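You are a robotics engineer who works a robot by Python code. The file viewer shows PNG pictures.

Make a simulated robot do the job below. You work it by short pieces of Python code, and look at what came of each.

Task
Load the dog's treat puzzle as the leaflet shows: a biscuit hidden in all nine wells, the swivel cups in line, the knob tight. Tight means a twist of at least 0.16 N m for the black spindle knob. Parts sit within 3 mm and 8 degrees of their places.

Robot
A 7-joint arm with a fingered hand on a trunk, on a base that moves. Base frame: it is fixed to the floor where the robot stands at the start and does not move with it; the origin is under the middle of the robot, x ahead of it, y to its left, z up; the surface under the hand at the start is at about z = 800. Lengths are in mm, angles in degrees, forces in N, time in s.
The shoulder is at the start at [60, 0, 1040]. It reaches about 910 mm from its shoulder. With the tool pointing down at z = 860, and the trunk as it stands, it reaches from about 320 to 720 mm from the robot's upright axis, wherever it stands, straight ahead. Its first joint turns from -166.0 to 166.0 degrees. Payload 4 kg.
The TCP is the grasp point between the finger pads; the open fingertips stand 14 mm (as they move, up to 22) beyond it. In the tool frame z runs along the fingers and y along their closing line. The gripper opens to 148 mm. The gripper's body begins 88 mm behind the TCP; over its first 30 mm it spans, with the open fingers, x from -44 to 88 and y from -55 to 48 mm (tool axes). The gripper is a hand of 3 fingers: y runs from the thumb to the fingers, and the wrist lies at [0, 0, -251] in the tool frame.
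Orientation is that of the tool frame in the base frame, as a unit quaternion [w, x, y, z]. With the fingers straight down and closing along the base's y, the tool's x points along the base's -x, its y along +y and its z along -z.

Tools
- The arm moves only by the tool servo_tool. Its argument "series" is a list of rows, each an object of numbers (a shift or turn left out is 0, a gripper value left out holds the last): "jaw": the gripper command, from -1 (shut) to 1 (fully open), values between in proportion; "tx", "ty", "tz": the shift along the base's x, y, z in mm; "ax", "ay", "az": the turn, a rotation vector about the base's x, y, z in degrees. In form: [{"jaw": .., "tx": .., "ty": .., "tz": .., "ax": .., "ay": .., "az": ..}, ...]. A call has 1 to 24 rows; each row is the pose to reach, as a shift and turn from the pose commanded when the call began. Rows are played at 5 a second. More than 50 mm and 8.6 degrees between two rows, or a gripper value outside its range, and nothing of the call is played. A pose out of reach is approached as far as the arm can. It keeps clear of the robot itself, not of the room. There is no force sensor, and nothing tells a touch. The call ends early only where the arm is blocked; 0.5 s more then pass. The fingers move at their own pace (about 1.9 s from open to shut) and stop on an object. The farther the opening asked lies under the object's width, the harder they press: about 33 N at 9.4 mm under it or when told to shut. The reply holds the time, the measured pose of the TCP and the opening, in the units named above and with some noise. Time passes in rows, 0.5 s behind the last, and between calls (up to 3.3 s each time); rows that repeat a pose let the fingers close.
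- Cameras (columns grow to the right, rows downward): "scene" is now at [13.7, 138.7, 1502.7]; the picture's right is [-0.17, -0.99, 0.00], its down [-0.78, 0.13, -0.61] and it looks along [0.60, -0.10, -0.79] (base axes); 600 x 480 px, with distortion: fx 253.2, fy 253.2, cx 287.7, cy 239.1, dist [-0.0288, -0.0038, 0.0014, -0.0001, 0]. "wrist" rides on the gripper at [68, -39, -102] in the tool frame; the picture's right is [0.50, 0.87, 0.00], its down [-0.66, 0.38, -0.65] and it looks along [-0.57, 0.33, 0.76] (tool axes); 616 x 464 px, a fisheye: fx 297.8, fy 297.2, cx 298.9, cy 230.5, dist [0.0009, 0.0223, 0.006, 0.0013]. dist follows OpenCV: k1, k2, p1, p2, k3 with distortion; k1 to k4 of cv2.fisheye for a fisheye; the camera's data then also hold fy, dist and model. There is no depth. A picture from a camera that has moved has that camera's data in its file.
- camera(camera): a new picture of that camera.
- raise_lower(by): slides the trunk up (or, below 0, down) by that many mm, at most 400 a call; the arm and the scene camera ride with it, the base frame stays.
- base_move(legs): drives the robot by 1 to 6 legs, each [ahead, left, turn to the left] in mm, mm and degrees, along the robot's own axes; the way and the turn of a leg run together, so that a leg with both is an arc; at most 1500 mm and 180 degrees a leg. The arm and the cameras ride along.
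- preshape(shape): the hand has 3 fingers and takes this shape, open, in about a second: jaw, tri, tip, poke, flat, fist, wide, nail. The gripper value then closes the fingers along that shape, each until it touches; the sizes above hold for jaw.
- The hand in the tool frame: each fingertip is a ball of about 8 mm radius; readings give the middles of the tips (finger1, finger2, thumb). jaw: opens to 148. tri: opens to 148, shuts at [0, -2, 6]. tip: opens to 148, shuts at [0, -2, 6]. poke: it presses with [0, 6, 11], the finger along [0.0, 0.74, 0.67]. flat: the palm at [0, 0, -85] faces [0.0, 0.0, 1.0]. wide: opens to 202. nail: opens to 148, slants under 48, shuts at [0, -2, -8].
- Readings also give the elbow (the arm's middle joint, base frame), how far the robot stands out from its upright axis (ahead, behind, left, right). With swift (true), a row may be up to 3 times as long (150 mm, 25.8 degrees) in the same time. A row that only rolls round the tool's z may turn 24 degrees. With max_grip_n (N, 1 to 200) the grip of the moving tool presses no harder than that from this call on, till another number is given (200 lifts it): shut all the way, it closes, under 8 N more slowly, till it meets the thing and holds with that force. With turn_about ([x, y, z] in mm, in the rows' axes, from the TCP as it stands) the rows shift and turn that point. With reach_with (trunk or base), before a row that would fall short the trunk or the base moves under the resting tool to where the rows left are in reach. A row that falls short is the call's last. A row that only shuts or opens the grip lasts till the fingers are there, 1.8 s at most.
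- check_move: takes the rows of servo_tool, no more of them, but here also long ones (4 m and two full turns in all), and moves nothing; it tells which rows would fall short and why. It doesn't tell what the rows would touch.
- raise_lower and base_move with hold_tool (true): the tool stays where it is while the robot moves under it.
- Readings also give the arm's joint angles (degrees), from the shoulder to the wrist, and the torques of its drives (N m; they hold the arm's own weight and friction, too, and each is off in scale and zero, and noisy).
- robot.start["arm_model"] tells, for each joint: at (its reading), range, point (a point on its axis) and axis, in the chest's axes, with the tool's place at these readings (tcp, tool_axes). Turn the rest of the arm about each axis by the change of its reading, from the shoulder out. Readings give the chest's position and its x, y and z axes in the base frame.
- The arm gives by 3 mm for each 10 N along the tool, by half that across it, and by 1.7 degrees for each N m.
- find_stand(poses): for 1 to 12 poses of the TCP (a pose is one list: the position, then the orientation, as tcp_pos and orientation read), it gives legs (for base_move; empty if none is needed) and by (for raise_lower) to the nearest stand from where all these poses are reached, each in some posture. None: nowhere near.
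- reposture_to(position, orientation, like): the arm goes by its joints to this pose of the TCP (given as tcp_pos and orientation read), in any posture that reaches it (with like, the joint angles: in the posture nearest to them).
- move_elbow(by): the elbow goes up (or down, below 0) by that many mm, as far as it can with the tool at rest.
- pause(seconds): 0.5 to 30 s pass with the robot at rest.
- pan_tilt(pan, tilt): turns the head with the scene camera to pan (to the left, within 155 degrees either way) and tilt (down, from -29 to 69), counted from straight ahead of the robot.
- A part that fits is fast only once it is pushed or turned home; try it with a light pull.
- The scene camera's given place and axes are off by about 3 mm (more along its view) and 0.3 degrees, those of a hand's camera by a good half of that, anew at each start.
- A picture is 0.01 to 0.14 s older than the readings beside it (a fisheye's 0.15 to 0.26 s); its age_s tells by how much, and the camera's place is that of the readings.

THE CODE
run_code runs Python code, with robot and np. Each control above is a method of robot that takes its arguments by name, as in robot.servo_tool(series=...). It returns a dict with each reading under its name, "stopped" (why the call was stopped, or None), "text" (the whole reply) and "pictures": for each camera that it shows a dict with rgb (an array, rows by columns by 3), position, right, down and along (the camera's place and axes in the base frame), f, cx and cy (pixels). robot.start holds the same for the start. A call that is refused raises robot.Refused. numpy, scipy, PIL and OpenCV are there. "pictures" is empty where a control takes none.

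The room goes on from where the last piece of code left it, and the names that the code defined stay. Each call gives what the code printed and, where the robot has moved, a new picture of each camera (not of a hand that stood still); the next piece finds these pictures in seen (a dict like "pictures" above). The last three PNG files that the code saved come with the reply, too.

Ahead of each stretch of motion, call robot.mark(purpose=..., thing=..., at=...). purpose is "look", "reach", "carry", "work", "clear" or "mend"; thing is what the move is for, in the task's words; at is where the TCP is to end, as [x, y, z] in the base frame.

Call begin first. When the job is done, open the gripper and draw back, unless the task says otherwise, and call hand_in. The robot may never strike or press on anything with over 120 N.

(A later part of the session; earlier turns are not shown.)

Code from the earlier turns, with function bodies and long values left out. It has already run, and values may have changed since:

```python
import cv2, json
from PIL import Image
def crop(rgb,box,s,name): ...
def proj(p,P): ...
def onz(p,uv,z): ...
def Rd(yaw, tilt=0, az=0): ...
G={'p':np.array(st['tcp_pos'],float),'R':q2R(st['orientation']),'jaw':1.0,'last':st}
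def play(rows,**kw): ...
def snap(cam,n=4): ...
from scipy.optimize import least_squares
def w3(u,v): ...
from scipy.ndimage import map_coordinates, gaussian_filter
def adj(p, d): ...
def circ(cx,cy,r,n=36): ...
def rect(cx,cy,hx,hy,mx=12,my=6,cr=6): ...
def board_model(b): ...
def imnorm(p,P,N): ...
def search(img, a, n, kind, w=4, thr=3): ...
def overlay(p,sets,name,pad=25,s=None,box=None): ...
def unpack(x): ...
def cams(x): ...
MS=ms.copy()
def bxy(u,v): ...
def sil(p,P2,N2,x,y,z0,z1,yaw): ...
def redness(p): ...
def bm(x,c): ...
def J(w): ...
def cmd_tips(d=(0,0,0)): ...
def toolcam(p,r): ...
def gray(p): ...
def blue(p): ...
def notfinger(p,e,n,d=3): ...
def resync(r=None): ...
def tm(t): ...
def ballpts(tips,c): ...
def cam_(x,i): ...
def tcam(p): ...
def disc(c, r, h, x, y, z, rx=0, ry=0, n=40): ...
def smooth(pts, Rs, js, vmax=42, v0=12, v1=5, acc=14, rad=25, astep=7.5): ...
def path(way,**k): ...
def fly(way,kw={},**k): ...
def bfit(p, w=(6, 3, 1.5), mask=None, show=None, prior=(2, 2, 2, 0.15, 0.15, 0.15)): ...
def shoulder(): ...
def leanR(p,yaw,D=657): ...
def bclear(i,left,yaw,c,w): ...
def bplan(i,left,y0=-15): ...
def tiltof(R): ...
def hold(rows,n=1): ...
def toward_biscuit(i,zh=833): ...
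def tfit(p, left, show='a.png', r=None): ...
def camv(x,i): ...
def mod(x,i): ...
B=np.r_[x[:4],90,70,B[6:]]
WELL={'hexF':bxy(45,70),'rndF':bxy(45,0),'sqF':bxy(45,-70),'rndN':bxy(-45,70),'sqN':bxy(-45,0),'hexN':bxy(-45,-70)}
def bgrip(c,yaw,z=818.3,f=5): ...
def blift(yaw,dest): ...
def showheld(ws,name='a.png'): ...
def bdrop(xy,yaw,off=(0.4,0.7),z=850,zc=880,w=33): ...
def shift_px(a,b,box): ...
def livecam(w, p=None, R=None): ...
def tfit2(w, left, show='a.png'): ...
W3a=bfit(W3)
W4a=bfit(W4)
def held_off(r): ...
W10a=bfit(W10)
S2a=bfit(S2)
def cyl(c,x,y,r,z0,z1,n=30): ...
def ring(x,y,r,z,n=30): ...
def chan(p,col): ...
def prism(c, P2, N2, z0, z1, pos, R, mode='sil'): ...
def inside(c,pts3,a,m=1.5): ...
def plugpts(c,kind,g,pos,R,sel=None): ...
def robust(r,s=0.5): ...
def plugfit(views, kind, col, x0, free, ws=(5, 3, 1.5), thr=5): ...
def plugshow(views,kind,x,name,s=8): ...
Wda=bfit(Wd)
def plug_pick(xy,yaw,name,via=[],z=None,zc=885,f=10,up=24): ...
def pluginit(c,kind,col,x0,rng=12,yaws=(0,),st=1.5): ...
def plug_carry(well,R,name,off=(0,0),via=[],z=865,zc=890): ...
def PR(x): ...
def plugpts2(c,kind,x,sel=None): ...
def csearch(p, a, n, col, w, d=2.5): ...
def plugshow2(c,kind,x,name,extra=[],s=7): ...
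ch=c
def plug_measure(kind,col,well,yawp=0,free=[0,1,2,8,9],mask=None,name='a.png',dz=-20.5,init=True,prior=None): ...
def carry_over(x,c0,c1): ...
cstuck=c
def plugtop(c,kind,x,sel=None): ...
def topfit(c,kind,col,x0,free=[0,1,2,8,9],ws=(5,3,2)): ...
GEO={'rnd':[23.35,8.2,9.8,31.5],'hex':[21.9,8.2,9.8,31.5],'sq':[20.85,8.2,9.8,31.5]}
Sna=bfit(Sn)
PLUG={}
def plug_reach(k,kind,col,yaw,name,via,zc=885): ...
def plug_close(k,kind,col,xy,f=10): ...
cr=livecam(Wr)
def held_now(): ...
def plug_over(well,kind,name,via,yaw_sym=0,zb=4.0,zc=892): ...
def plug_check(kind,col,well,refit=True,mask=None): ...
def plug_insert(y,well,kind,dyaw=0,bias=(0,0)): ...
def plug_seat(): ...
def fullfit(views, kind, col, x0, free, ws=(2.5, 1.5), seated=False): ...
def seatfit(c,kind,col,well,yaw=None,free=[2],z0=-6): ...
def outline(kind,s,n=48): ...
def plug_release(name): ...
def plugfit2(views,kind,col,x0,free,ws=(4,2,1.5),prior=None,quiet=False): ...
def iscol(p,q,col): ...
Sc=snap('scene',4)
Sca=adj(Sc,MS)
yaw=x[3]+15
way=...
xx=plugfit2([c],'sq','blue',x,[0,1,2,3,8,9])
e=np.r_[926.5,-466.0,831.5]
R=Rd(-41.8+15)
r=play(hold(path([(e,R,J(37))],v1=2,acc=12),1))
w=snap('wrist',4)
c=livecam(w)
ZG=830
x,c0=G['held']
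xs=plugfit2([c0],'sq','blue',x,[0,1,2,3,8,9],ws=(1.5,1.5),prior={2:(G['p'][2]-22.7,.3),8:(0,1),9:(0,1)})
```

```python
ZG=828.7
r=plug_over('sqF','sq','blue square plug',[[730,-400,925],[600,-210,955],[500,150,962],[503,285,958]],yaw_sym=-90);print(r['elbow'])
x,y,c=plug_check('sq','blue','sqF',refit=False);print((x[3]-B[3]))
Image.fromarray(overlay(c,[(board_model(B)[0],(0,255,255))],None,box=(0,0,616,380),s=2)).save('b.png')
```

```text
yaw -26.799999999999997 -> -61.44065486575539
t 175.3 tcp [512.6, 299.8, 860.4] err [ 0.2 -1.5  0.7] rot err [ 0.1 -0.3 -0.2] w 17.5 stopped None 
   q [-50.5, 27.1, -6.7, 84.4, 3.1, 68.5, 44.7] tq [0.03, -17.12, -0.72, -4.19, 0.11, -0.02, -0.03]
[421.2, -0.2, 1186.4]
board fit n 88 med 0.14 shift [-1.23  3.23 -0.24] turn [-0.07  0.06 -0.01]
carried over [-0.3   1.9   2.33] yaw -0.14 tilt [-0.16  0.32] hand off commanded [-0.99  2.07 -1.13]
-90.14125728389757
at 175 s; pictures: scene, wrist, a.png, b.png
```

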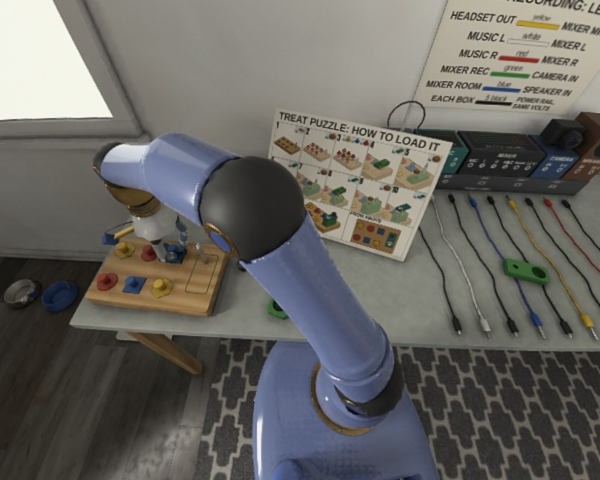

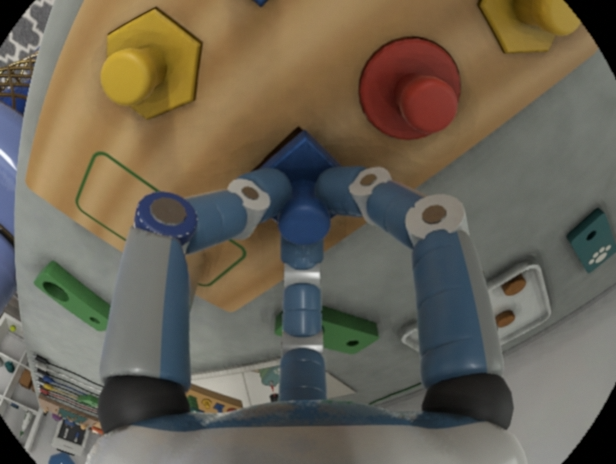

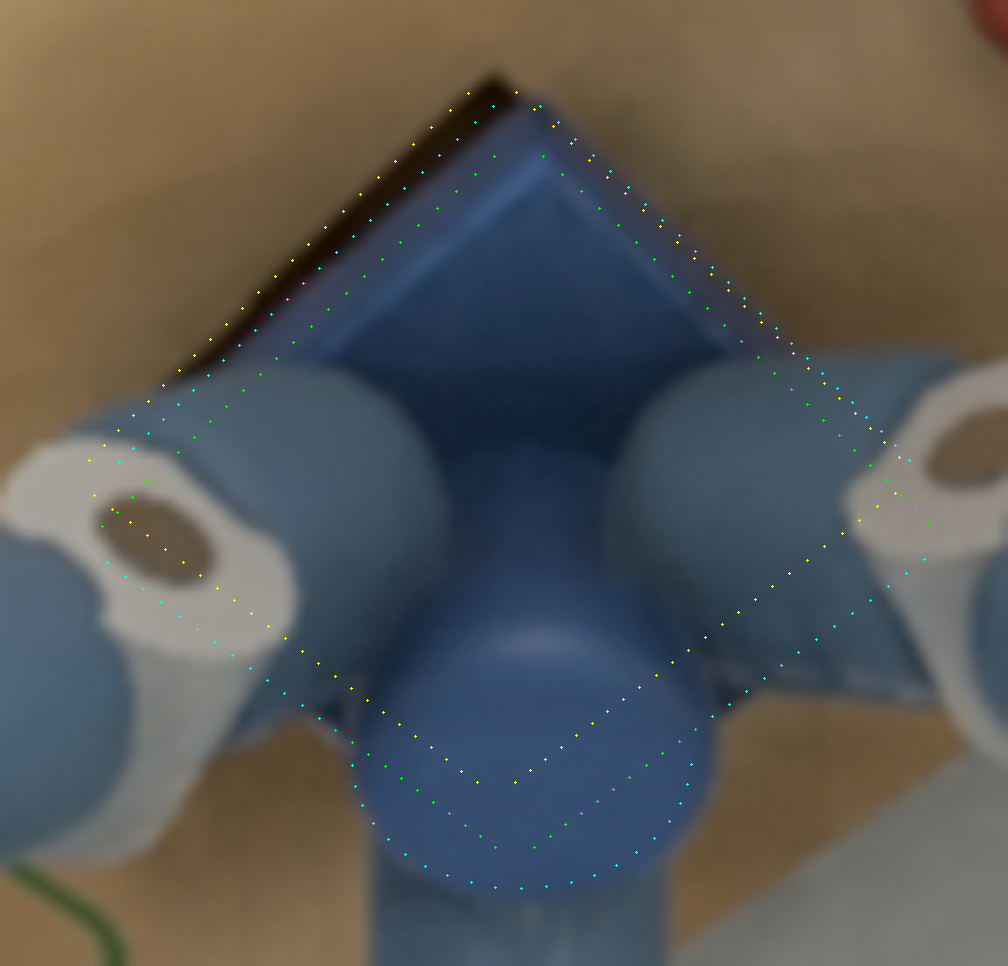

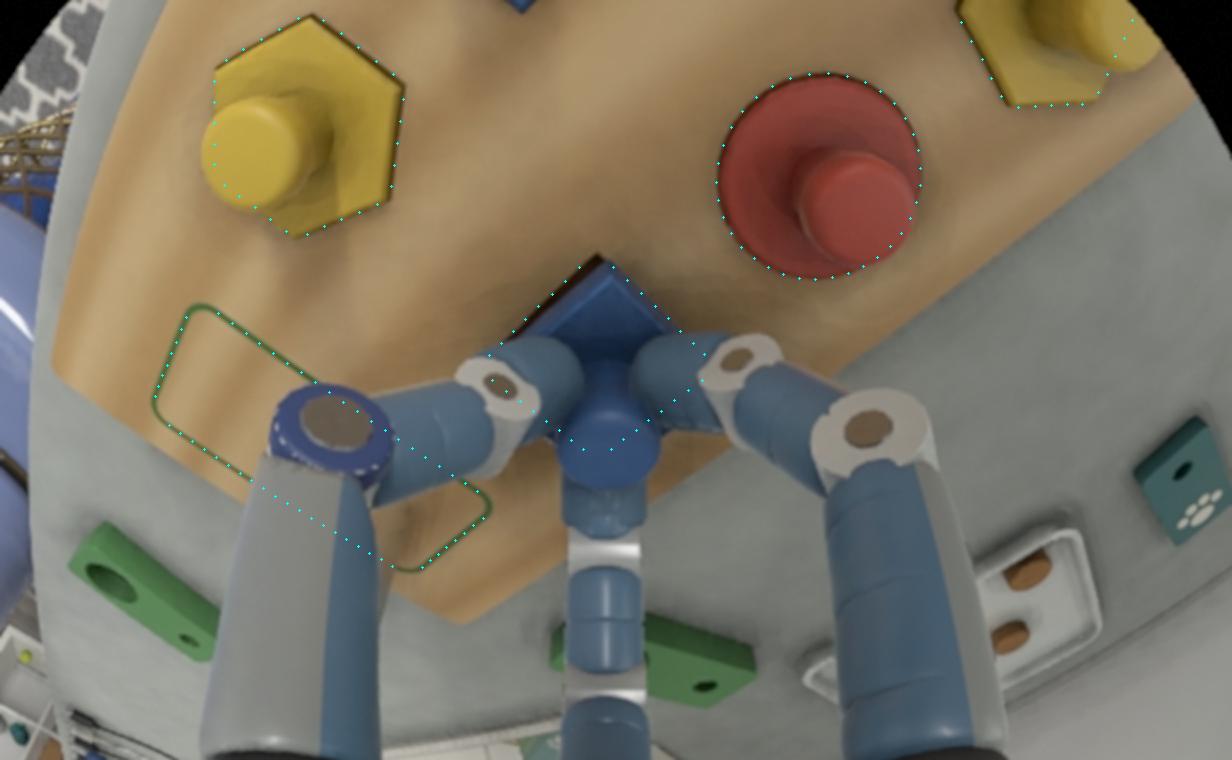

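```python
def gradfit(c,kind,col,x0,free,prior={},ws=(3,2,1.5),thr=4):
    x=x0.copy();im=chan(c,col)
    for w in ws:
        P,N,sel=plugpts2(c,kind,x);a,n=imnorm(c,P,N);e,ok=search(im,a,n,2,w,thr);nf=notfinger(c,e+n*3.5,n,0);nf[sel[1].sum():]=True;ok&=nf&iscol(c,e-n*5,col)
        def res(y):
            z=x.copy();z[free]=y;return np.r_[robust((((proj(c,plugpts2(c,kind,z,sel)[0])-e)*n).sum(1))[ok],.4),[(z[k]-m)/s for k,(m,s) in prior.items()]]
        s=least_squares(res,x[free]);x[free]=s.x
    print(ok.sum(),np.sqrt(np.mean(s.fun**2)).round(2));return x
y=gradfit(c,'sq','blue',x,[0,1,2,3,8,9],{2:(x[2]+.5,.3),8:(0,.7),9:(0,.7)});print(y[:2]-WELL['sqF'],y[2]-B[2],y[3]-B[3],y[8:])
G['held']=(y,c)
p=G['p']+np.r_[WELL['sqF']-y[:2],0]
r=play([(p,G['R'],-1)]*2)
x,y,c=plug_check('sq','blue','sqF',refit=False);print((x[3]-B[3]))
```

```text
47 0.71
[-0.16  2.16] 3.0720904643343374 -92.11643186995141 [0.23 0.59]
t 176.0 tcp [511.9, 298.5, 861.3] err [-0.7 -0.7  1.6] rot err [ 0.1 -0.3 -0.2] w 17.5 stopped None 
   q [-50.4, 26.6, -6.7, 85.1, 3.0, 68.2, 44.6] tq [-0.1, -16.6, -0.74, -4.12, 0.02, 0.08, 0.04]
board fit n 96 med 0.15 shift [-1.23  3.51 -0.6 ] turn [-0.13  0.01  0.05]
carried over [0.51 0.49 3.98] yaw -2.1 tilt [0.39 0.61] hand off commanded [-0.44  2.21 -0.09]
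-92.09946267341763
at 176 s; pictures: scene, wrist, a.png
```

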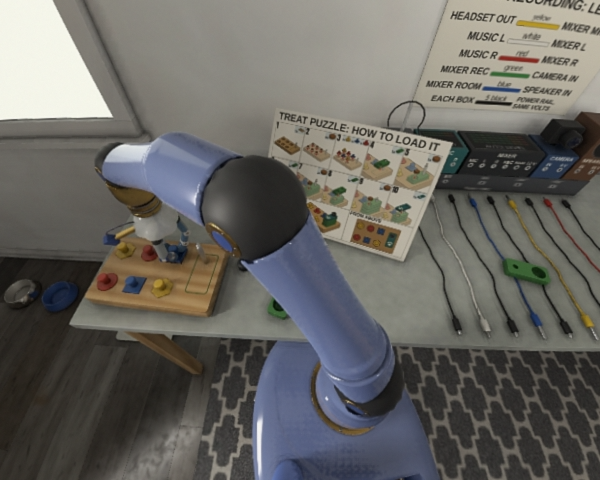

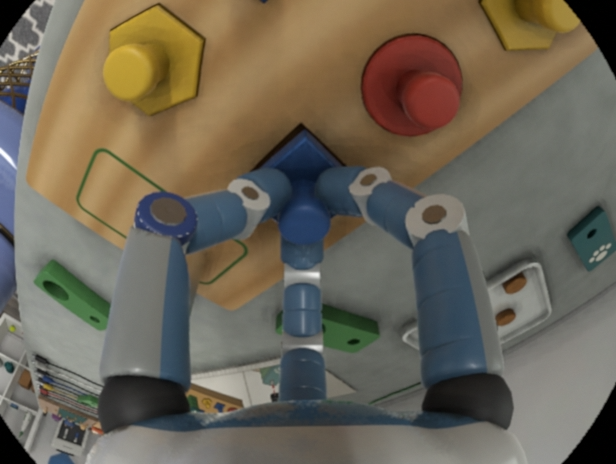

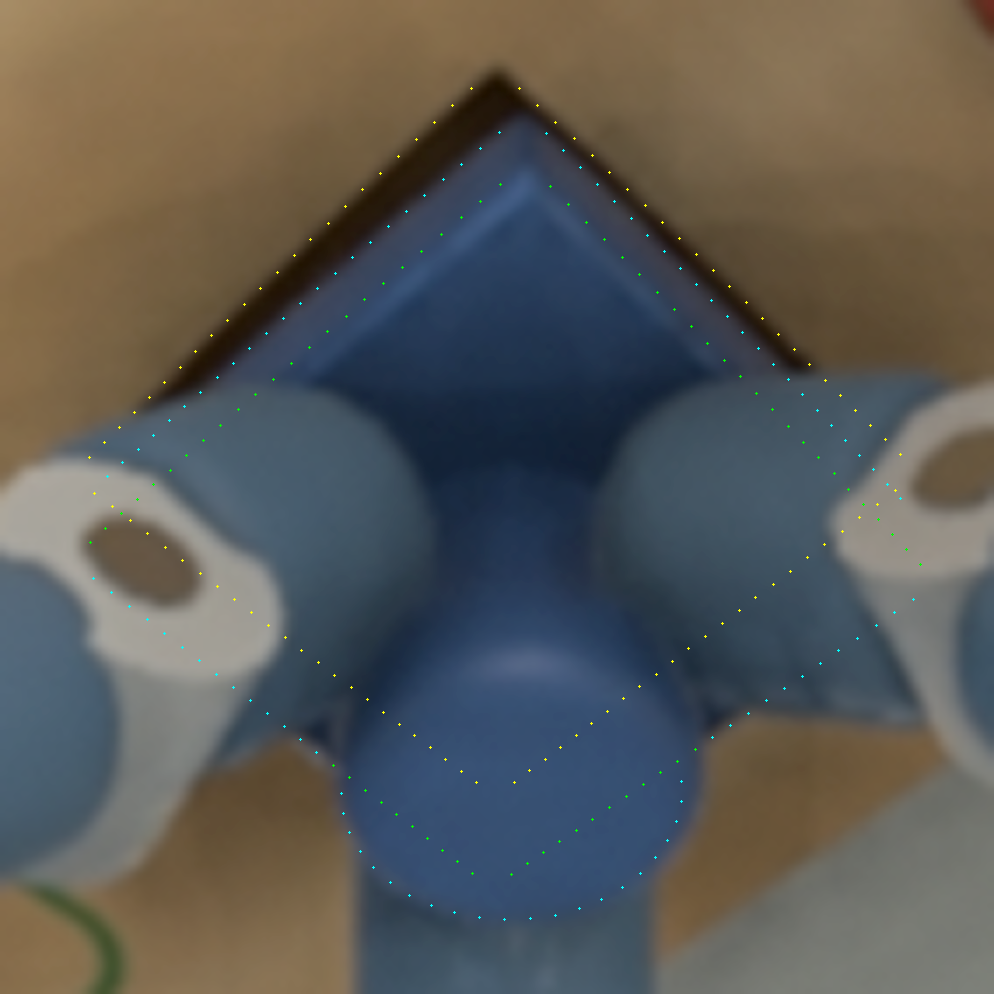

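```python
ok=plug_insert(x,'sqF','sq',dyaw=2.1)
if ok:
    w=plug_release('blue square plug');c=bfit(w,w=(10,6,3,1.5),prior=(4,4,4,.15,.15,.15));x1=seatfit(c,'sq','blue','sqF')
    Wq=w;rq=G['last']
```

```text
t 177.4 tcp [511.6, 298.8, 852.1] err [-0.4  0.1 -0.1] rot err [ 0.2 -0.3 -0.2] w 17.3 stopped None 
   q [-50.1, 26.9, -6.2, 86.0, 2.9, 67.0, 42.8] tq [0.82, -16.24, -1.08, -3.44, -0.16, 0.64, -0.09]
board fit n 86 med 0.12 shift [-1.97  1.97  0.07] turn [-0.23  0.1   0.07]
held up by -0.3 [-1.23  2.05 -0.23] [[13.0, 6.8, 5.2], [-11.9, 7.5, 4.3], [-0.1, -14.5, 4.5]]
t 178.0 tcp [510.6, 298.8, 850.6] err [-1.4  0.1  3.6] rot err [ 0.4 -0.5 -0.1] w 17.3 stopped None 
   q [-50.2, 27.0, -6.2, 86.3, 2.8, 66.4, 42.9] tq [0.83, -13.32, -1.43, -2.53, -0.25, 0.56, -0.06]
seated at 850.6
t 180.2 tcp [513.1, 299.3, 894.1] err [1.1 0.6 0.1] rot err [ 0.2 -0.3 -0.2] w 35.4 stopped None 
   q [-50.0, 25.1, -6.1, 81.2, 2.5, 73.5, 43.1] tq [-0.11, -16.33, -0.77, -4.09, 0.09, 0.07, -0.03]
board fit n 89 med 0.22 shift [-1.78  2.09 -5.02] turn [-0.04 -0.    0.05]
sqF [0. 0.] bottom -6.48 [0. 0.] 34 0.85
at 180 s; pictures: scene, wrist, c.png
```

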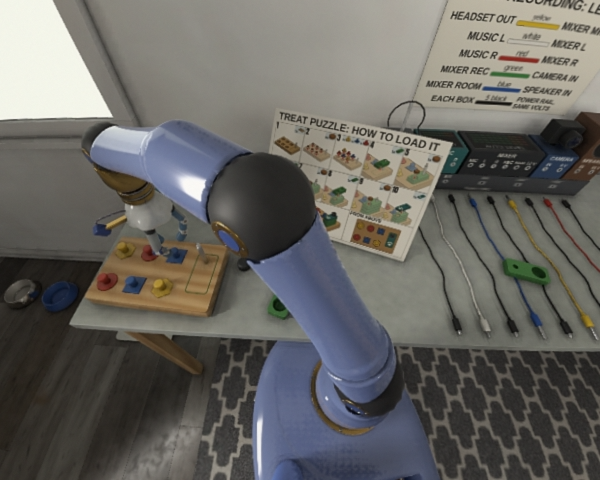

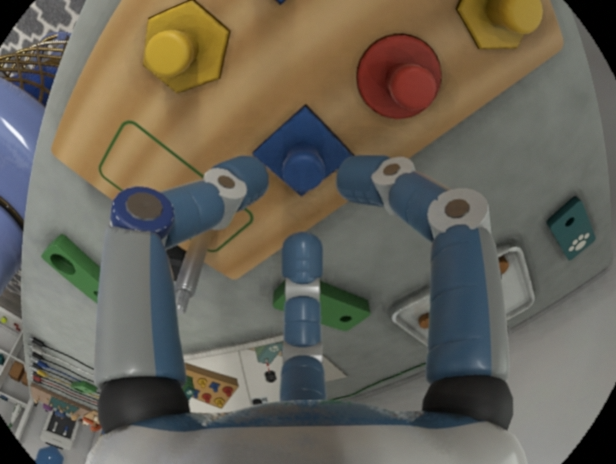

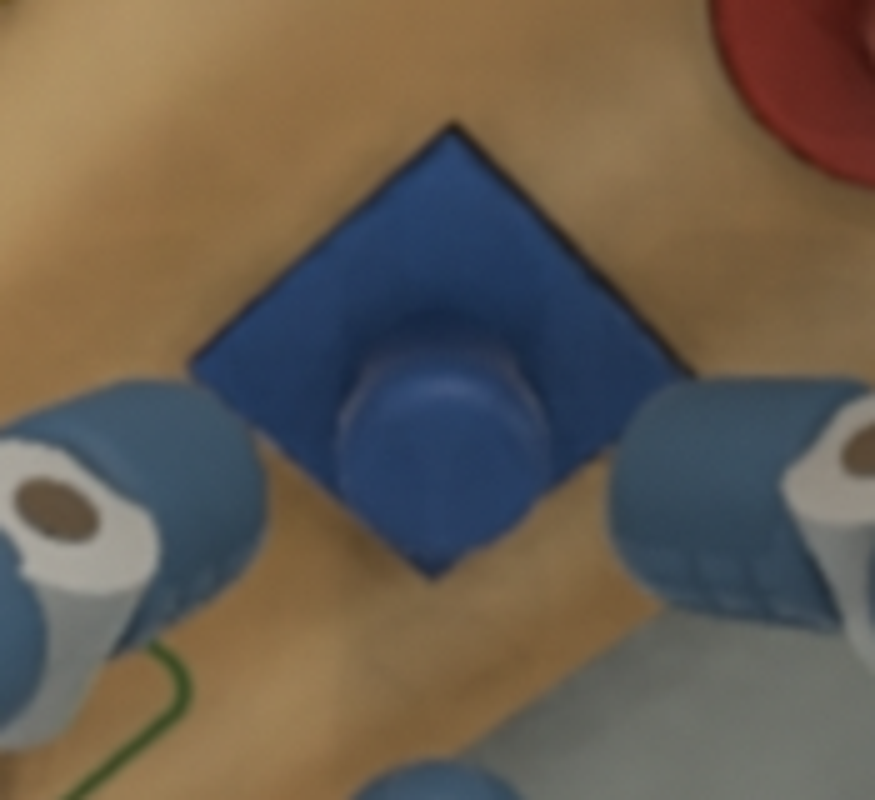

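```python
def rrect(hx,hy,cr,mx=30,my=12):
    P,N=rect(0,0,hx,hy,mx,my,cr+1)
    for sx in(1,-1):
        for sy in(1,-1):
            for a in np.radians([25,45,65]):
                n=np.array([sx*np.cos(a),sy*np.sin(a)]);P=np.vstack([P,np.array([sx*(hx-cr),sy*(hy-cr)])+cr*n]);N=np.vstack([N,n])
    return P,N
# cup vector: hole x,y, bottom z, yaw (well -> hole), half length, half width, height, hole from centre, rx, ry, hole r, well from centre, well r
def cuppts(c,x,f=None,well=True):
    R=PR(x);P2,N2=rrect(x[4],x[5],6);P2=P2-[x[7],0]
    T,Bm,N,f0=prism(c,P2,N2,0,x[6],x[:3],R);f=f0 if f is None else f
    Ps=[np.where(f[:,None],Bm,T)];Ns=[N];k=[np.zeros(len(T))]
    for cx,r,n,kk in((0,x[10],24,1),(-x[7]-x[11],x[12],48,2))[:2 if well else 1]:
        p2,n2=circ(cx,0,r,n);Ps.append(R.apply(np.c_[p2,np.full(n,x[6])])+x[:3]);Ns.append(R.apply(np.c_[n2,np.zeros(n)]));k.append(np.full(n,kk))
    return np.vstack(Ps),np.vstack(Ns),np.concatenate(k),f
def cupfit(views,x0,free,ws=(5,3,1.5),col='green',prior={},well=True,use=None,quiet=False):
    x=np.array(x0,float)
    for w in ws:
        obs=[]
        for c in views:
            P,N,k,f=cuppts(c,x,well=well);a,n=imnorm(c,P,N);e,ok=csearch(c,a,n,col,w);ok&=notfinger(c,e+n*3.5,n,0) if col=='green' else ~isfinger(c,e+n*3.5)
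            e2,ok2=search(chan(c,'G'),a,n,0,w,5);ok2&=iscol(c,e2+n*2.5,col)&~isfinger(c,e2-n*2.5)
            e[k>0]=e2[k>0];ok[k>0]=ok2[k>0]
            if use is not None: ok&=use(P,N,k,f)
            obs.append((e,n,ok,f,k))
        def res(y):
            z=x.copy();z[free]=y
            return np.r_[robust(np.concatenate([(((proj(c,cuppts(c,z,f,well)[0])-e)*n).sum(1))[ok] for c,(e,n,ok,f,k) in zip(views,obs)]),.4),[(z[k]-m)/s for k,(m,s) in prior.items()]]
        s=least_squares(res,x[free]);x[free]=s.x
    sd=np.sqrt(np.diag(np.linalg.pinv(s.jac.T@s.jac)))
    if not quiet:print(x,[[int(o[2][o[4]==j].sum()) for j in(0,1,2)] for o in obs],'rms',np.sqrt(np.mean(s.fun**2)).round(2),'sd',sd)
    G['obs']=obs;return x
def isfinger(p,q):
    c=np.stack([map_coordinates(p['rgb'][...,k].astype(float),[q[:,1],q[:,0]],order=1) for k in range(3)],1)+1
    return (c[:,2]>1.15*c[:,1])&(c[:,2]>1.2*c[:,0])
def cupshow(c,x,name,extra=[],well=True,s=None):
    P2=rrect(x[4],x[5],6)[0]-[x[7],0];T=PR(x).apply(np.c_[P2,np.full(len(P2),x[6])])+x[:3]
    return overlay(c,[(T,(255,0,0)),(cuppts(c,x,well=well)[0],(0,255,255))]+extra,name,pad=12,s=s)
x0=np.array([714,242.5,800.7,26,50,22.5,18,28,0,0,5.5,30,17])
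CA=cupfit([W4a,W3a,W10a,Wda],x0,[0,1,2,3,4,5,6,7,10,11,12],ws=(4,3,2,1.5))
h=onz(cr,[(412,222),(506,144)],818.5);print(h)
yw=np.degrees(np.arctan2(*(h[0]-h[1])[[1,0]]))
xb0=CA.copy();xb0[:4]=[*(h[1,:2]+(CA[7]+CA[11])*np.array([np.cos(np.radians(-1)),np.sin(np.radians(-1))])),800.3,-1]
CB=cupfit([cr],xb0,[0,1,3],ws=(8,4,2));CB2=cupfit([cr],CB,[0,1,3,4,5,6,7,11,12],ws=(2,1.5))
cupshow(W4a,CA,'a.png');cupshow(cr,CB2,'b.png')
cq=c;crop(Wq['rgb'],(150,215,240,330),9,'c.png')
```

```text
[713.01 243.89 799.36  27.54  50.33  23.21  17.97  30.7    0.     0.     5.81  25.7   16.65] [[96, 24, 48], [89, 24, 48], [94, 24, 41], [37, 17, 7]] rms 0.71 sd [0.16 0.09 0.12 0.1  0.1  0.08 0.13 0.15 0.09 0.12 0.06]
[[546.01 -11.34 818.5 ]
 [486.98   9.31 818.5 ]]
[543.99   4.81 800.3   -5.84  50.33  23.21  17.97  30.7    0.     0.     5.81  25.7   16.65] [[37, 0, 48]] rms 1.19 sd [0.06 0.27 0.27]
[881.79  -6.18 800.3   -2.41  49.45  22.18  18.15 368.63   0.     0.     5.81  25.71  16.89] [[64, 0, 48]] rms 0.45 sd [3253.84  137.12    0.15    0.1     0.13    0.19 3256.73    0.08    0.04]
at 180 s; pictures: a.png, b.png, c.png
```

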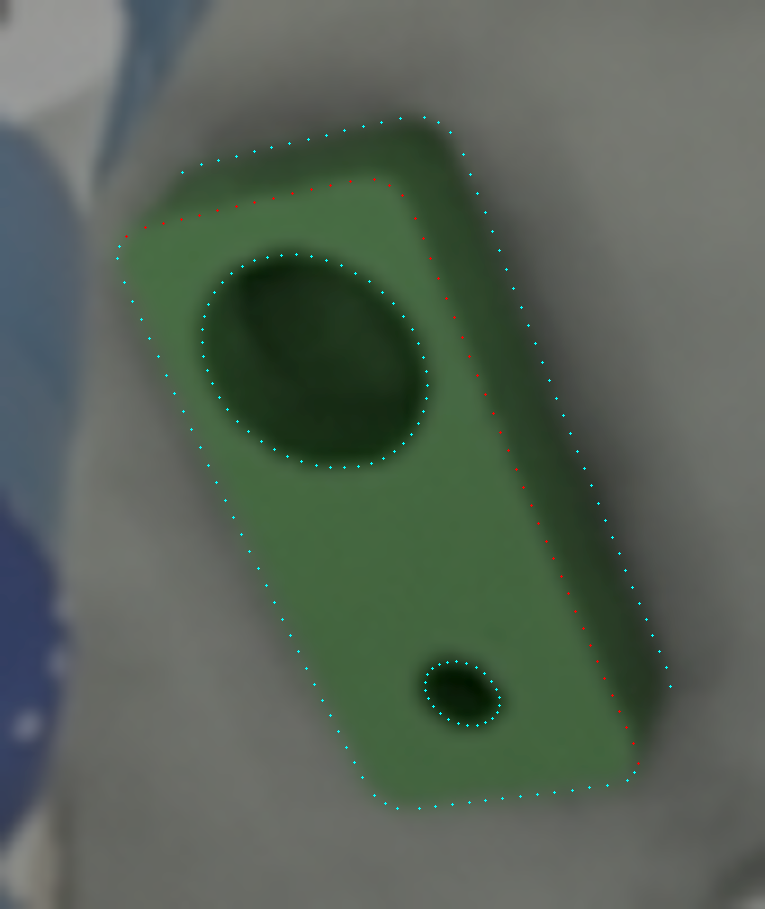

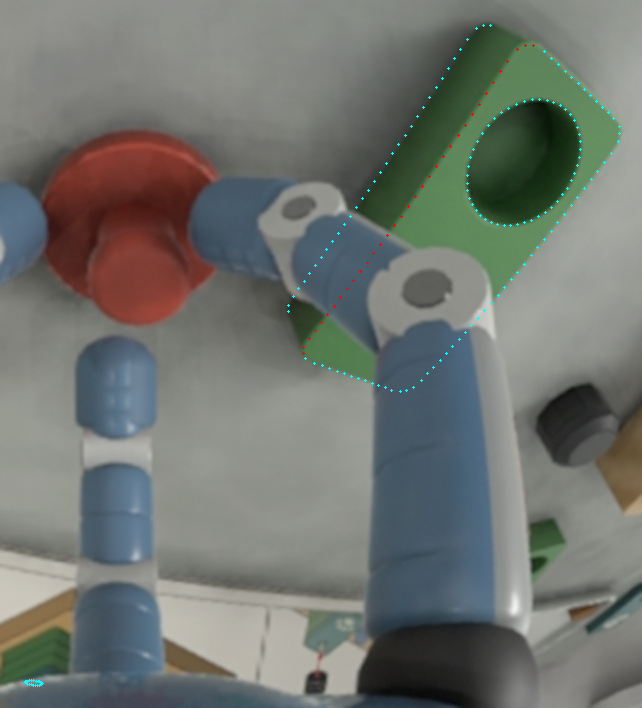

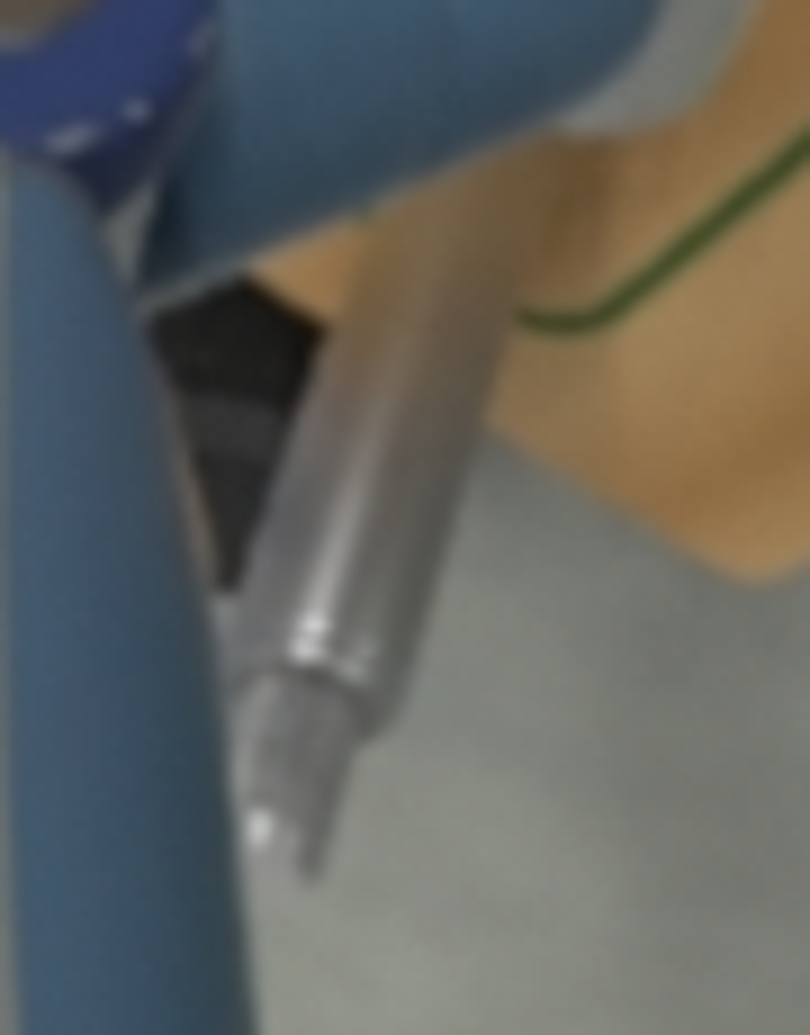

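```python
SP=bxy(34.8,-151.44);print(SP)
def spin_lines(c,xy,r,z0,z1,n=14):
    d=np.array(xy)-c['position'][:2];d/=np.linalg.norm(d);t=np.array([-d[1],d[0]]);z=np.linspace(z0,z1,n)
    return np.vstack([np.c_[np.tile(xy+s*r*t,(n,1)),z] for s in(1,-1)])
def spinshow(c,xy,r=5.5,r2=3.2,h=63,H=76,s=8,pad=8):
    return overlay(c,[(spin_lines(c,xy,r,B[2],B[2]+h),(0,255,255)),(ring(*xy,r,B[2],20),(0,255,255)),(ring(*xy,r,B[2]+h,20),(255,0,0)),(ring(*xy,r2,B[2]+H,16),(0,255,0))],None,pad=pad,s=s)
def hcat(ims,name):
    h=max(i.shape[0] for i in ims);Image.fromarray(np.hstack([cv2.copyMakeBorder(i,0,h-i.shape[0],0,0,0) for i in ims])).save(name)
hcat([spinshow(v,SP) for v in(cq,W3a,W4a)],'a.png')
hcat([spinshow(v,SP) for v in(ch,cstuck)],'b.png')
CG=np.array([49.6,22.4,18,30,0,0,6,26,17.])
h=onz(Sca,[(450+(523+.5)/8-.5,190+(612+.5)/8-.5),(450+(710+.5)/8-.5,190+(661+.5)/8-.5)],818.5);print(h)
CC=cupfit([Sca,S2a,Sna],np.r_[h[0,:2],800.5,np.degrees(np.arctan2(*(h[0]-h[1])[[1,0]])),CG],[0,1,2,3],ws=(2.5,2,1.5));cupshow(Sca,CC,'c.png')
CB=cupfit([cr],np.r_[543.9+6,6,800.3,-2.4,CG],[0,1,3],ws=(8,4,2))
```

```text
[521.92 220.02]
[[ 789.9  -527.15  818.5 ]
 [ 790.8  -584.23  818.5 ]]
[ 792.51 -529.6   797.08   89.53   49.6    22.4    18.     30.      0.      0.      6.     26.     17.  ] [[91, 24, 34], [96, 19, 25], [0, 0, 0]] rms 1.1 sd [1.26 1.08 1.26 0.35]
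[543.67   8.18 800.3   -2.42  49.6   22.4   18.    30.     0.     0.     6.    26.    17.  ] [[64, 0, 48]] rms 0.64 sd [0.04 0.14 0.15]
at 180 s; pictures: a.png, b.png, c.png
```

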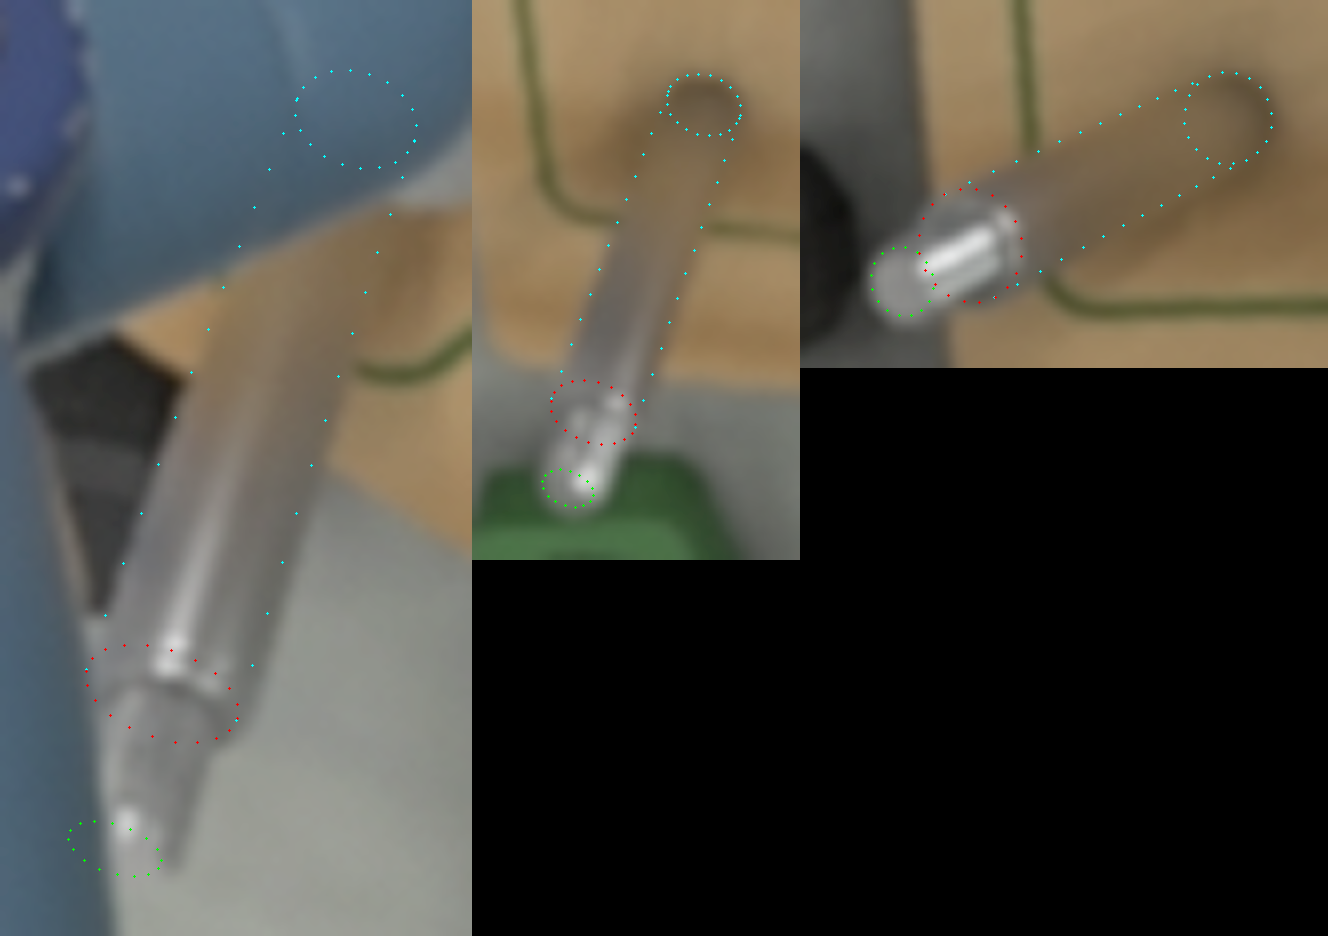

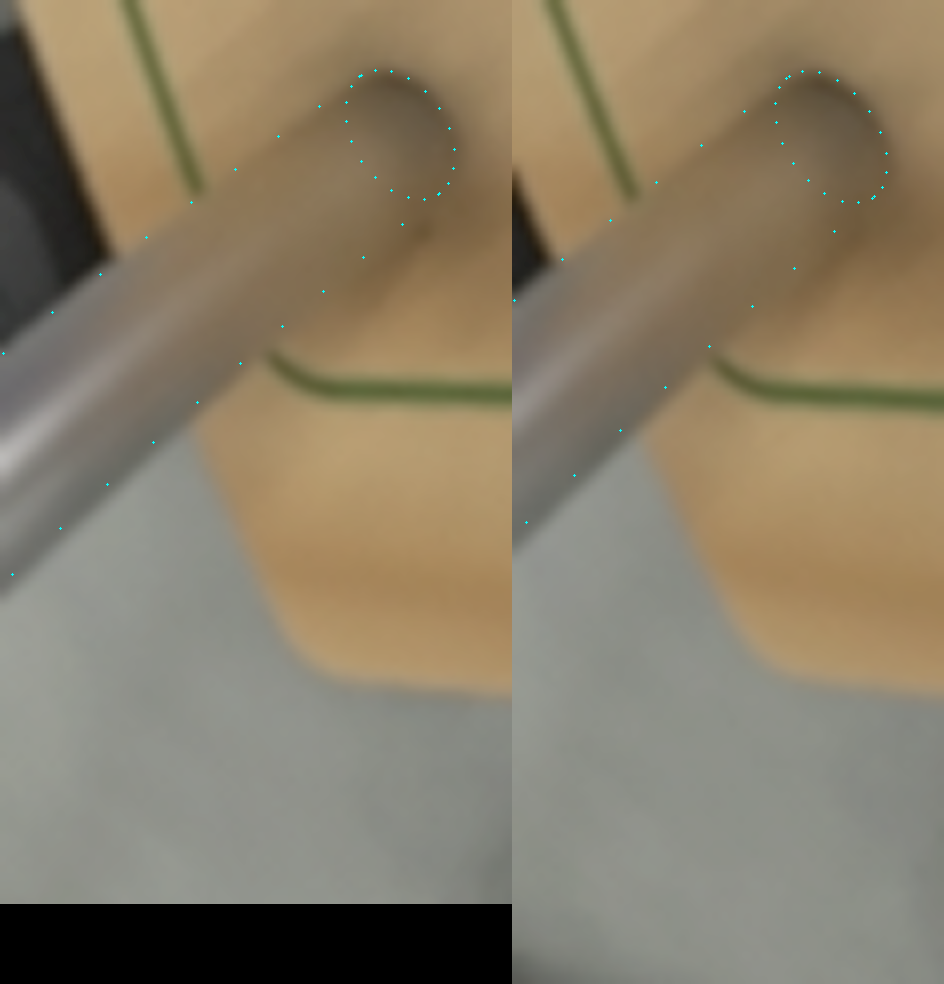

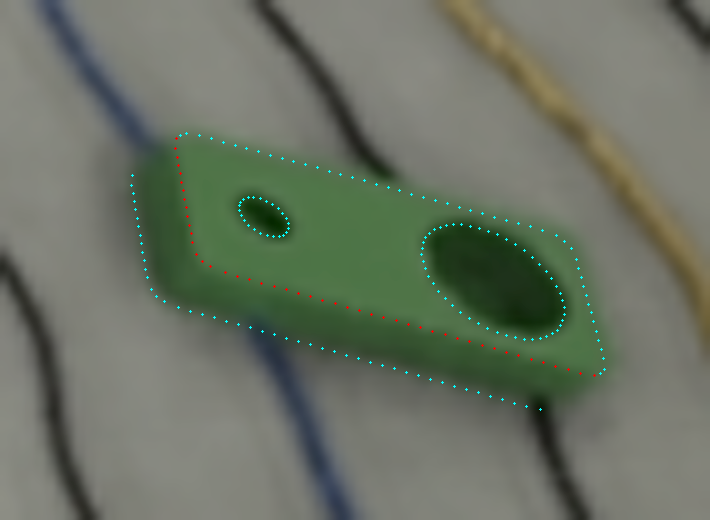

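```python
def cup_hand(x,side=10.7,along=0):
    a=np.radians(x[3]);d=np.array([np.cos(a),np.sin(a)]);yaw=x[3]-180;R=Rd(yaw)
    return x[:2]-d*(x[7]-along)+side*R.apply([0,1,0])[:2],yaw
CC[:3]=[790.5,-527.5,800.5]
xy,yaw=cup_hand(CC);print(xy,yaw)
robot.mark(purpose='reach',thing='swivel cup',at=[*xy,820])
p=G['p'].copy();e=np.r_[xy,862]
way=[(p+[0,-8,62],),([530,130,962],None,J(45)),([625,-250,950],Rd(-75),J(70)),(e+[-20,35,45],Rd(yaw),J(78)),(e,Rd(yaw),J(78))]
r=play(hold(path(way,rad=50,v1=2,acc=12),1));print(r['elbow'],r['fingertips'])
w=snap('wrist',4);c=livecam(w);Wc=w
x=cupfit([c],CC,[0,1,2,3],ws=(10,6,3,1.5));xx=cupfit([c],x,[0,1,2,3,8,9],ws=(1.5,1.5));xg=cupfit([c],x,[0,1,3,4,5,6,7,10,11,12],ws=(2,1.5));cupshow(c,xg,'a.png')
```

```text
[ 800.95 -557.59] -90.47150123477067
t 186.8 tcp [800.7, -558.8, 861.1] err [-0.3 -1.2 -0.9] rot err [-0.2  0.2 -0. ] w 77.2 stopped None 
   q [-75.5, -56.6, -106.7, 65.6, -53.3, 90.6, -13.6] tq [0.18, 18.27, 5.07, -2.55, 0.0, -0.02, 0.07]
[496.7, -451.7, 1080.6] [[39.5, 23.0, 5.9], [-39.7, 24.0, 6.5], [-0.3, -46.7, 5.8]]
[ 787.74 -525.36  802.67   90.73   49.6    22.4    18.     30.      0.      0.      6.     26.     17.  ] [[88, 15, 48]] rms 1.13 sd [0.05 0.08 0.14 0.07]
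[ 787.94 -525.96  801.05   90.29   49.6    22.4    18.     30.     -1.03    1.6     6.     26.     17.  ] [[88, 15, 48]] rms 1.03 sd [0.07 0.08 0.23 0.08 0.19 0.26]
[ 788.31 -526.59  802.67   90.73   50.71   23.09   14.63   30.57    0.      0.      6.71   25.75   17.13] [[89, 24, 48]] rms 0.5 sd [0.27 0.39 0.06 0.63 0.26 1.62 0.27 0.09 0.37 0.19]
at 187 s; pictures: scene, wrist, a.png
```

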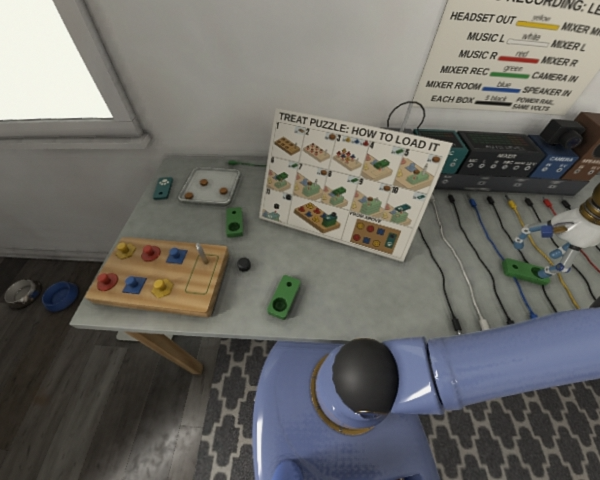

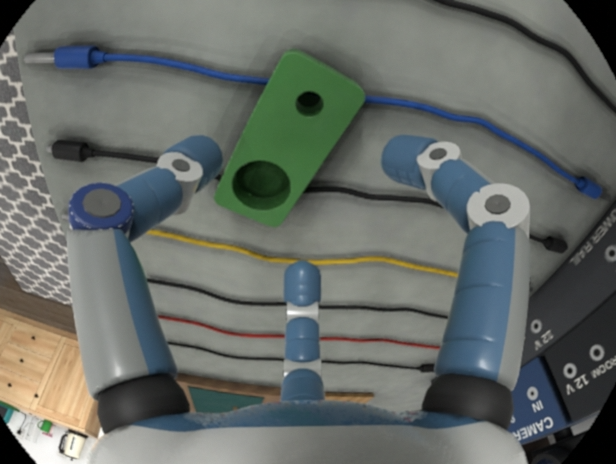

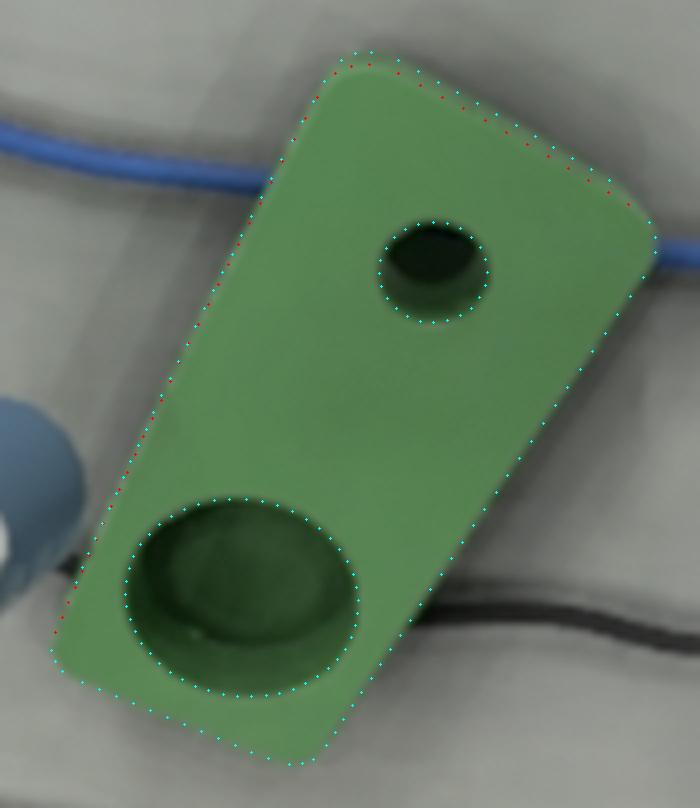

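```python
CG=np.array([50.3,22.9,18,30.3,0,0,6.65,25.55,17.])
x=cupfit([c],np.r_[788.2,-526.2,800.5,90.7,CG],[0,1,2,3],ws=(2,1.5))
fwd=-G['R'].apply([np.cos(np.radians(30)),-np.sin(np.radians(30)),0])
xy,yaw=cup_hand(x,11.2);xy=xy-1.0*fwd[:2];print(xy,yaw)
def cup_grip(x,xy,yaw,z=820,f=14,well=True,col='green'):
    e=np.r_[xy,z];R=leanR(e,yaw,659);j=G['jaw']
    rows=path([(e+[0,0,22],R,j),(e,R,j)],v1=2,acc=12) if G['p'][2]>z+25 else path([(e,R,j)],v1=2,acc=12)
    r=play(rows+[(e,R,j),(e,R,-1),(e,R,-1),(e,R,-1)],max_grip_n=f);print(r['fingertips']);w=snap('wrist',3);c=livecam(w)
    y=cupfit([c],x,[0,1,2,3],ws=(10,6,3,1.5),well=well,col=col);y=cupfit([c],y,[0,1,2,3,8,9],ws=(2,1.5),well=well,col=col);G['held']=(y,c);cupshow(c,y,'a.png',well=well);return y
y=cup_grip(x,xy,yaw)
```

```text
[ 788.17 -526.51  800.21   90.71   50.3    22.9    18.     30.3     0.      0.      6.65   25.55   17.  ] [[88, 24, 48]] rms 0.59 sd [0.04 0.06 0.11 0.06]
[ 799.26 -555.8 ] -89.28902763999231
t 189.3 tcp [798.7, -557.0, 820.2] err [-0.6 -1.2  0.2] rot err [-0.2  0.2 -0.2] w 55.6 stopped None 
   q [-73.9, -58.9, -107.8, 71.2, -55.1, 85.4, -12.2] tq [0.06, 18.02, 5.73, -2.65, 0.07, 0.0, -0.02]
[[19.6, 17.8, 1.7], [-18.4, 17.4, 1.9], [-0.3, -38.8, 5.4]]
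[ 789.77 -525.81  800.86   90.5    50.3    22.9    18.     30.3     0.      0.      6.65   25.55   17.  ] [[58, 24, 48]] rms 0.73 sd [0.04 0.05 0.07 0.06]
[ 789.91 -525.99  800.35   90.45   50.3    22.9    18.     30.3    -0.46   -0.29    6.65   25.55   17.  ] [[56, 24, 48]] rms 0.6 sd [0.05 0.06 0.13 0.06 0.1  0.17]
at 189 s; pictures: scene, wrist, a.png
```

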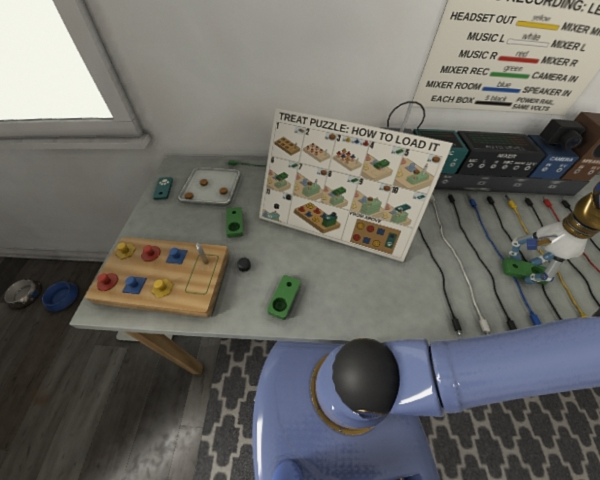

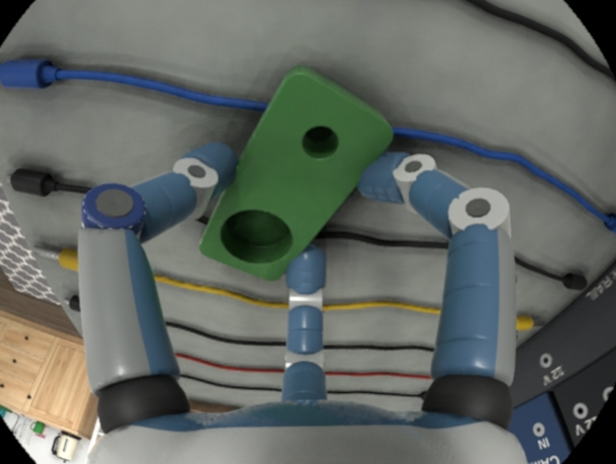

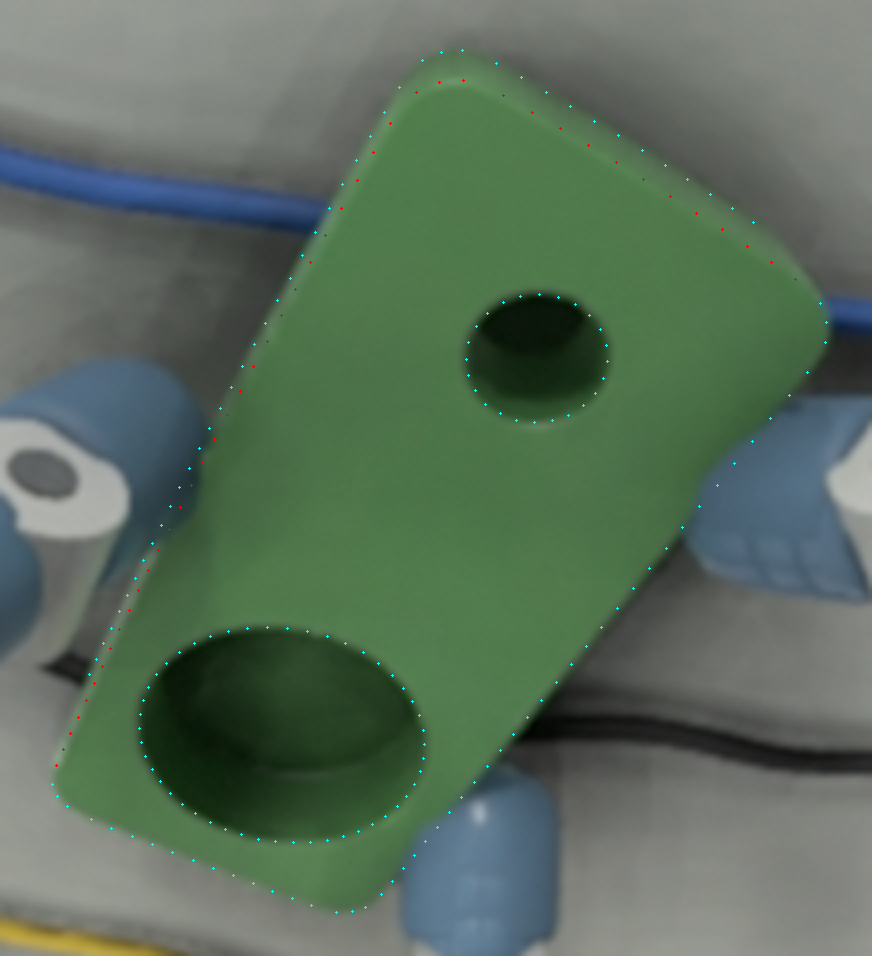

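```python
robot.mark(purpose='mend',thing='swivel cup',at=[*G['p'][:2],818])
xy,yaw=cup_hand(y,10.2);xy=xy-1.0*fwd[:2];e=np.r_[xy,818.];R=G['R']
r=play([(G['p'],R,J(76)),(e,R,J(76)),(e,R,J(76))]);print(r['fingertips'])
r=play([(e,R,-1)]*3,max_grip_n=6);print(r['fingertips'])
w=snap('wrist',3);c=livecam(w);y=cupfit([c],y,[0,1,2,3],ws=(10,6,3,1.5));y=cupfit([c],y,[0,1,2,3,8,9],ws=(2,1.5));G['held']=(y,c);_=cupshow(c,y,'a.png')
```

```text
t 191.1 tcp [800.3, -555.9, 817.4] err [ 0.4 -0.6 -0.6] rot err [-0.2  0.2 -0.2] w 76.2 stopped None 
   q [-74.1, -59.0, -107.9, 71.2, -55.3, 85.2, -12.1] tq [0.14, 17.69, 5.32, -2.45, 0.08, 0.03, 0.02]
[[38.7, 22.9, 5.8], [-40.3, 22.8, 5.8], [0.7, -46.2, 6.0]]
t 192.6 tcp [800.2, -555.9, 817.3] err [ 0.3 -0.6 -0.7] rot err [-0.2  0.2 -0.2] w 58.2 stopped None 
   q [-74.0, -59.1, -107.9, 71.3, -55.3, 85.2, -12.1] tq [0.11, 17.99, 5.64, -2.61, 0.08, 0.16, -0.06]
[[27.7, 19.4, 5.4], [-26.7, 17.9, 4.1], [0.4, -38.7, 6.1]]
[ 790.8  -525.61  800.36   90.52   50.3    22.9    18.     30.3    -0.46   -0.29    6.65   25.55   17.  ] [[55, 24, 48]] rms 0.73 sd [0.04 0.05 0.07 0.06]
[ 790.74 -525.59  800.39   90.48   50.3    22.9    18.     30.3    -0.45    0.08    6.65   25.55   17.  ] [[54, 24, 48]] rms 0.68 sd [0.05 0.06 0.14 0.07 0.1  0.17]
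at 193 s; pictures: scene, wrist, a.png
```

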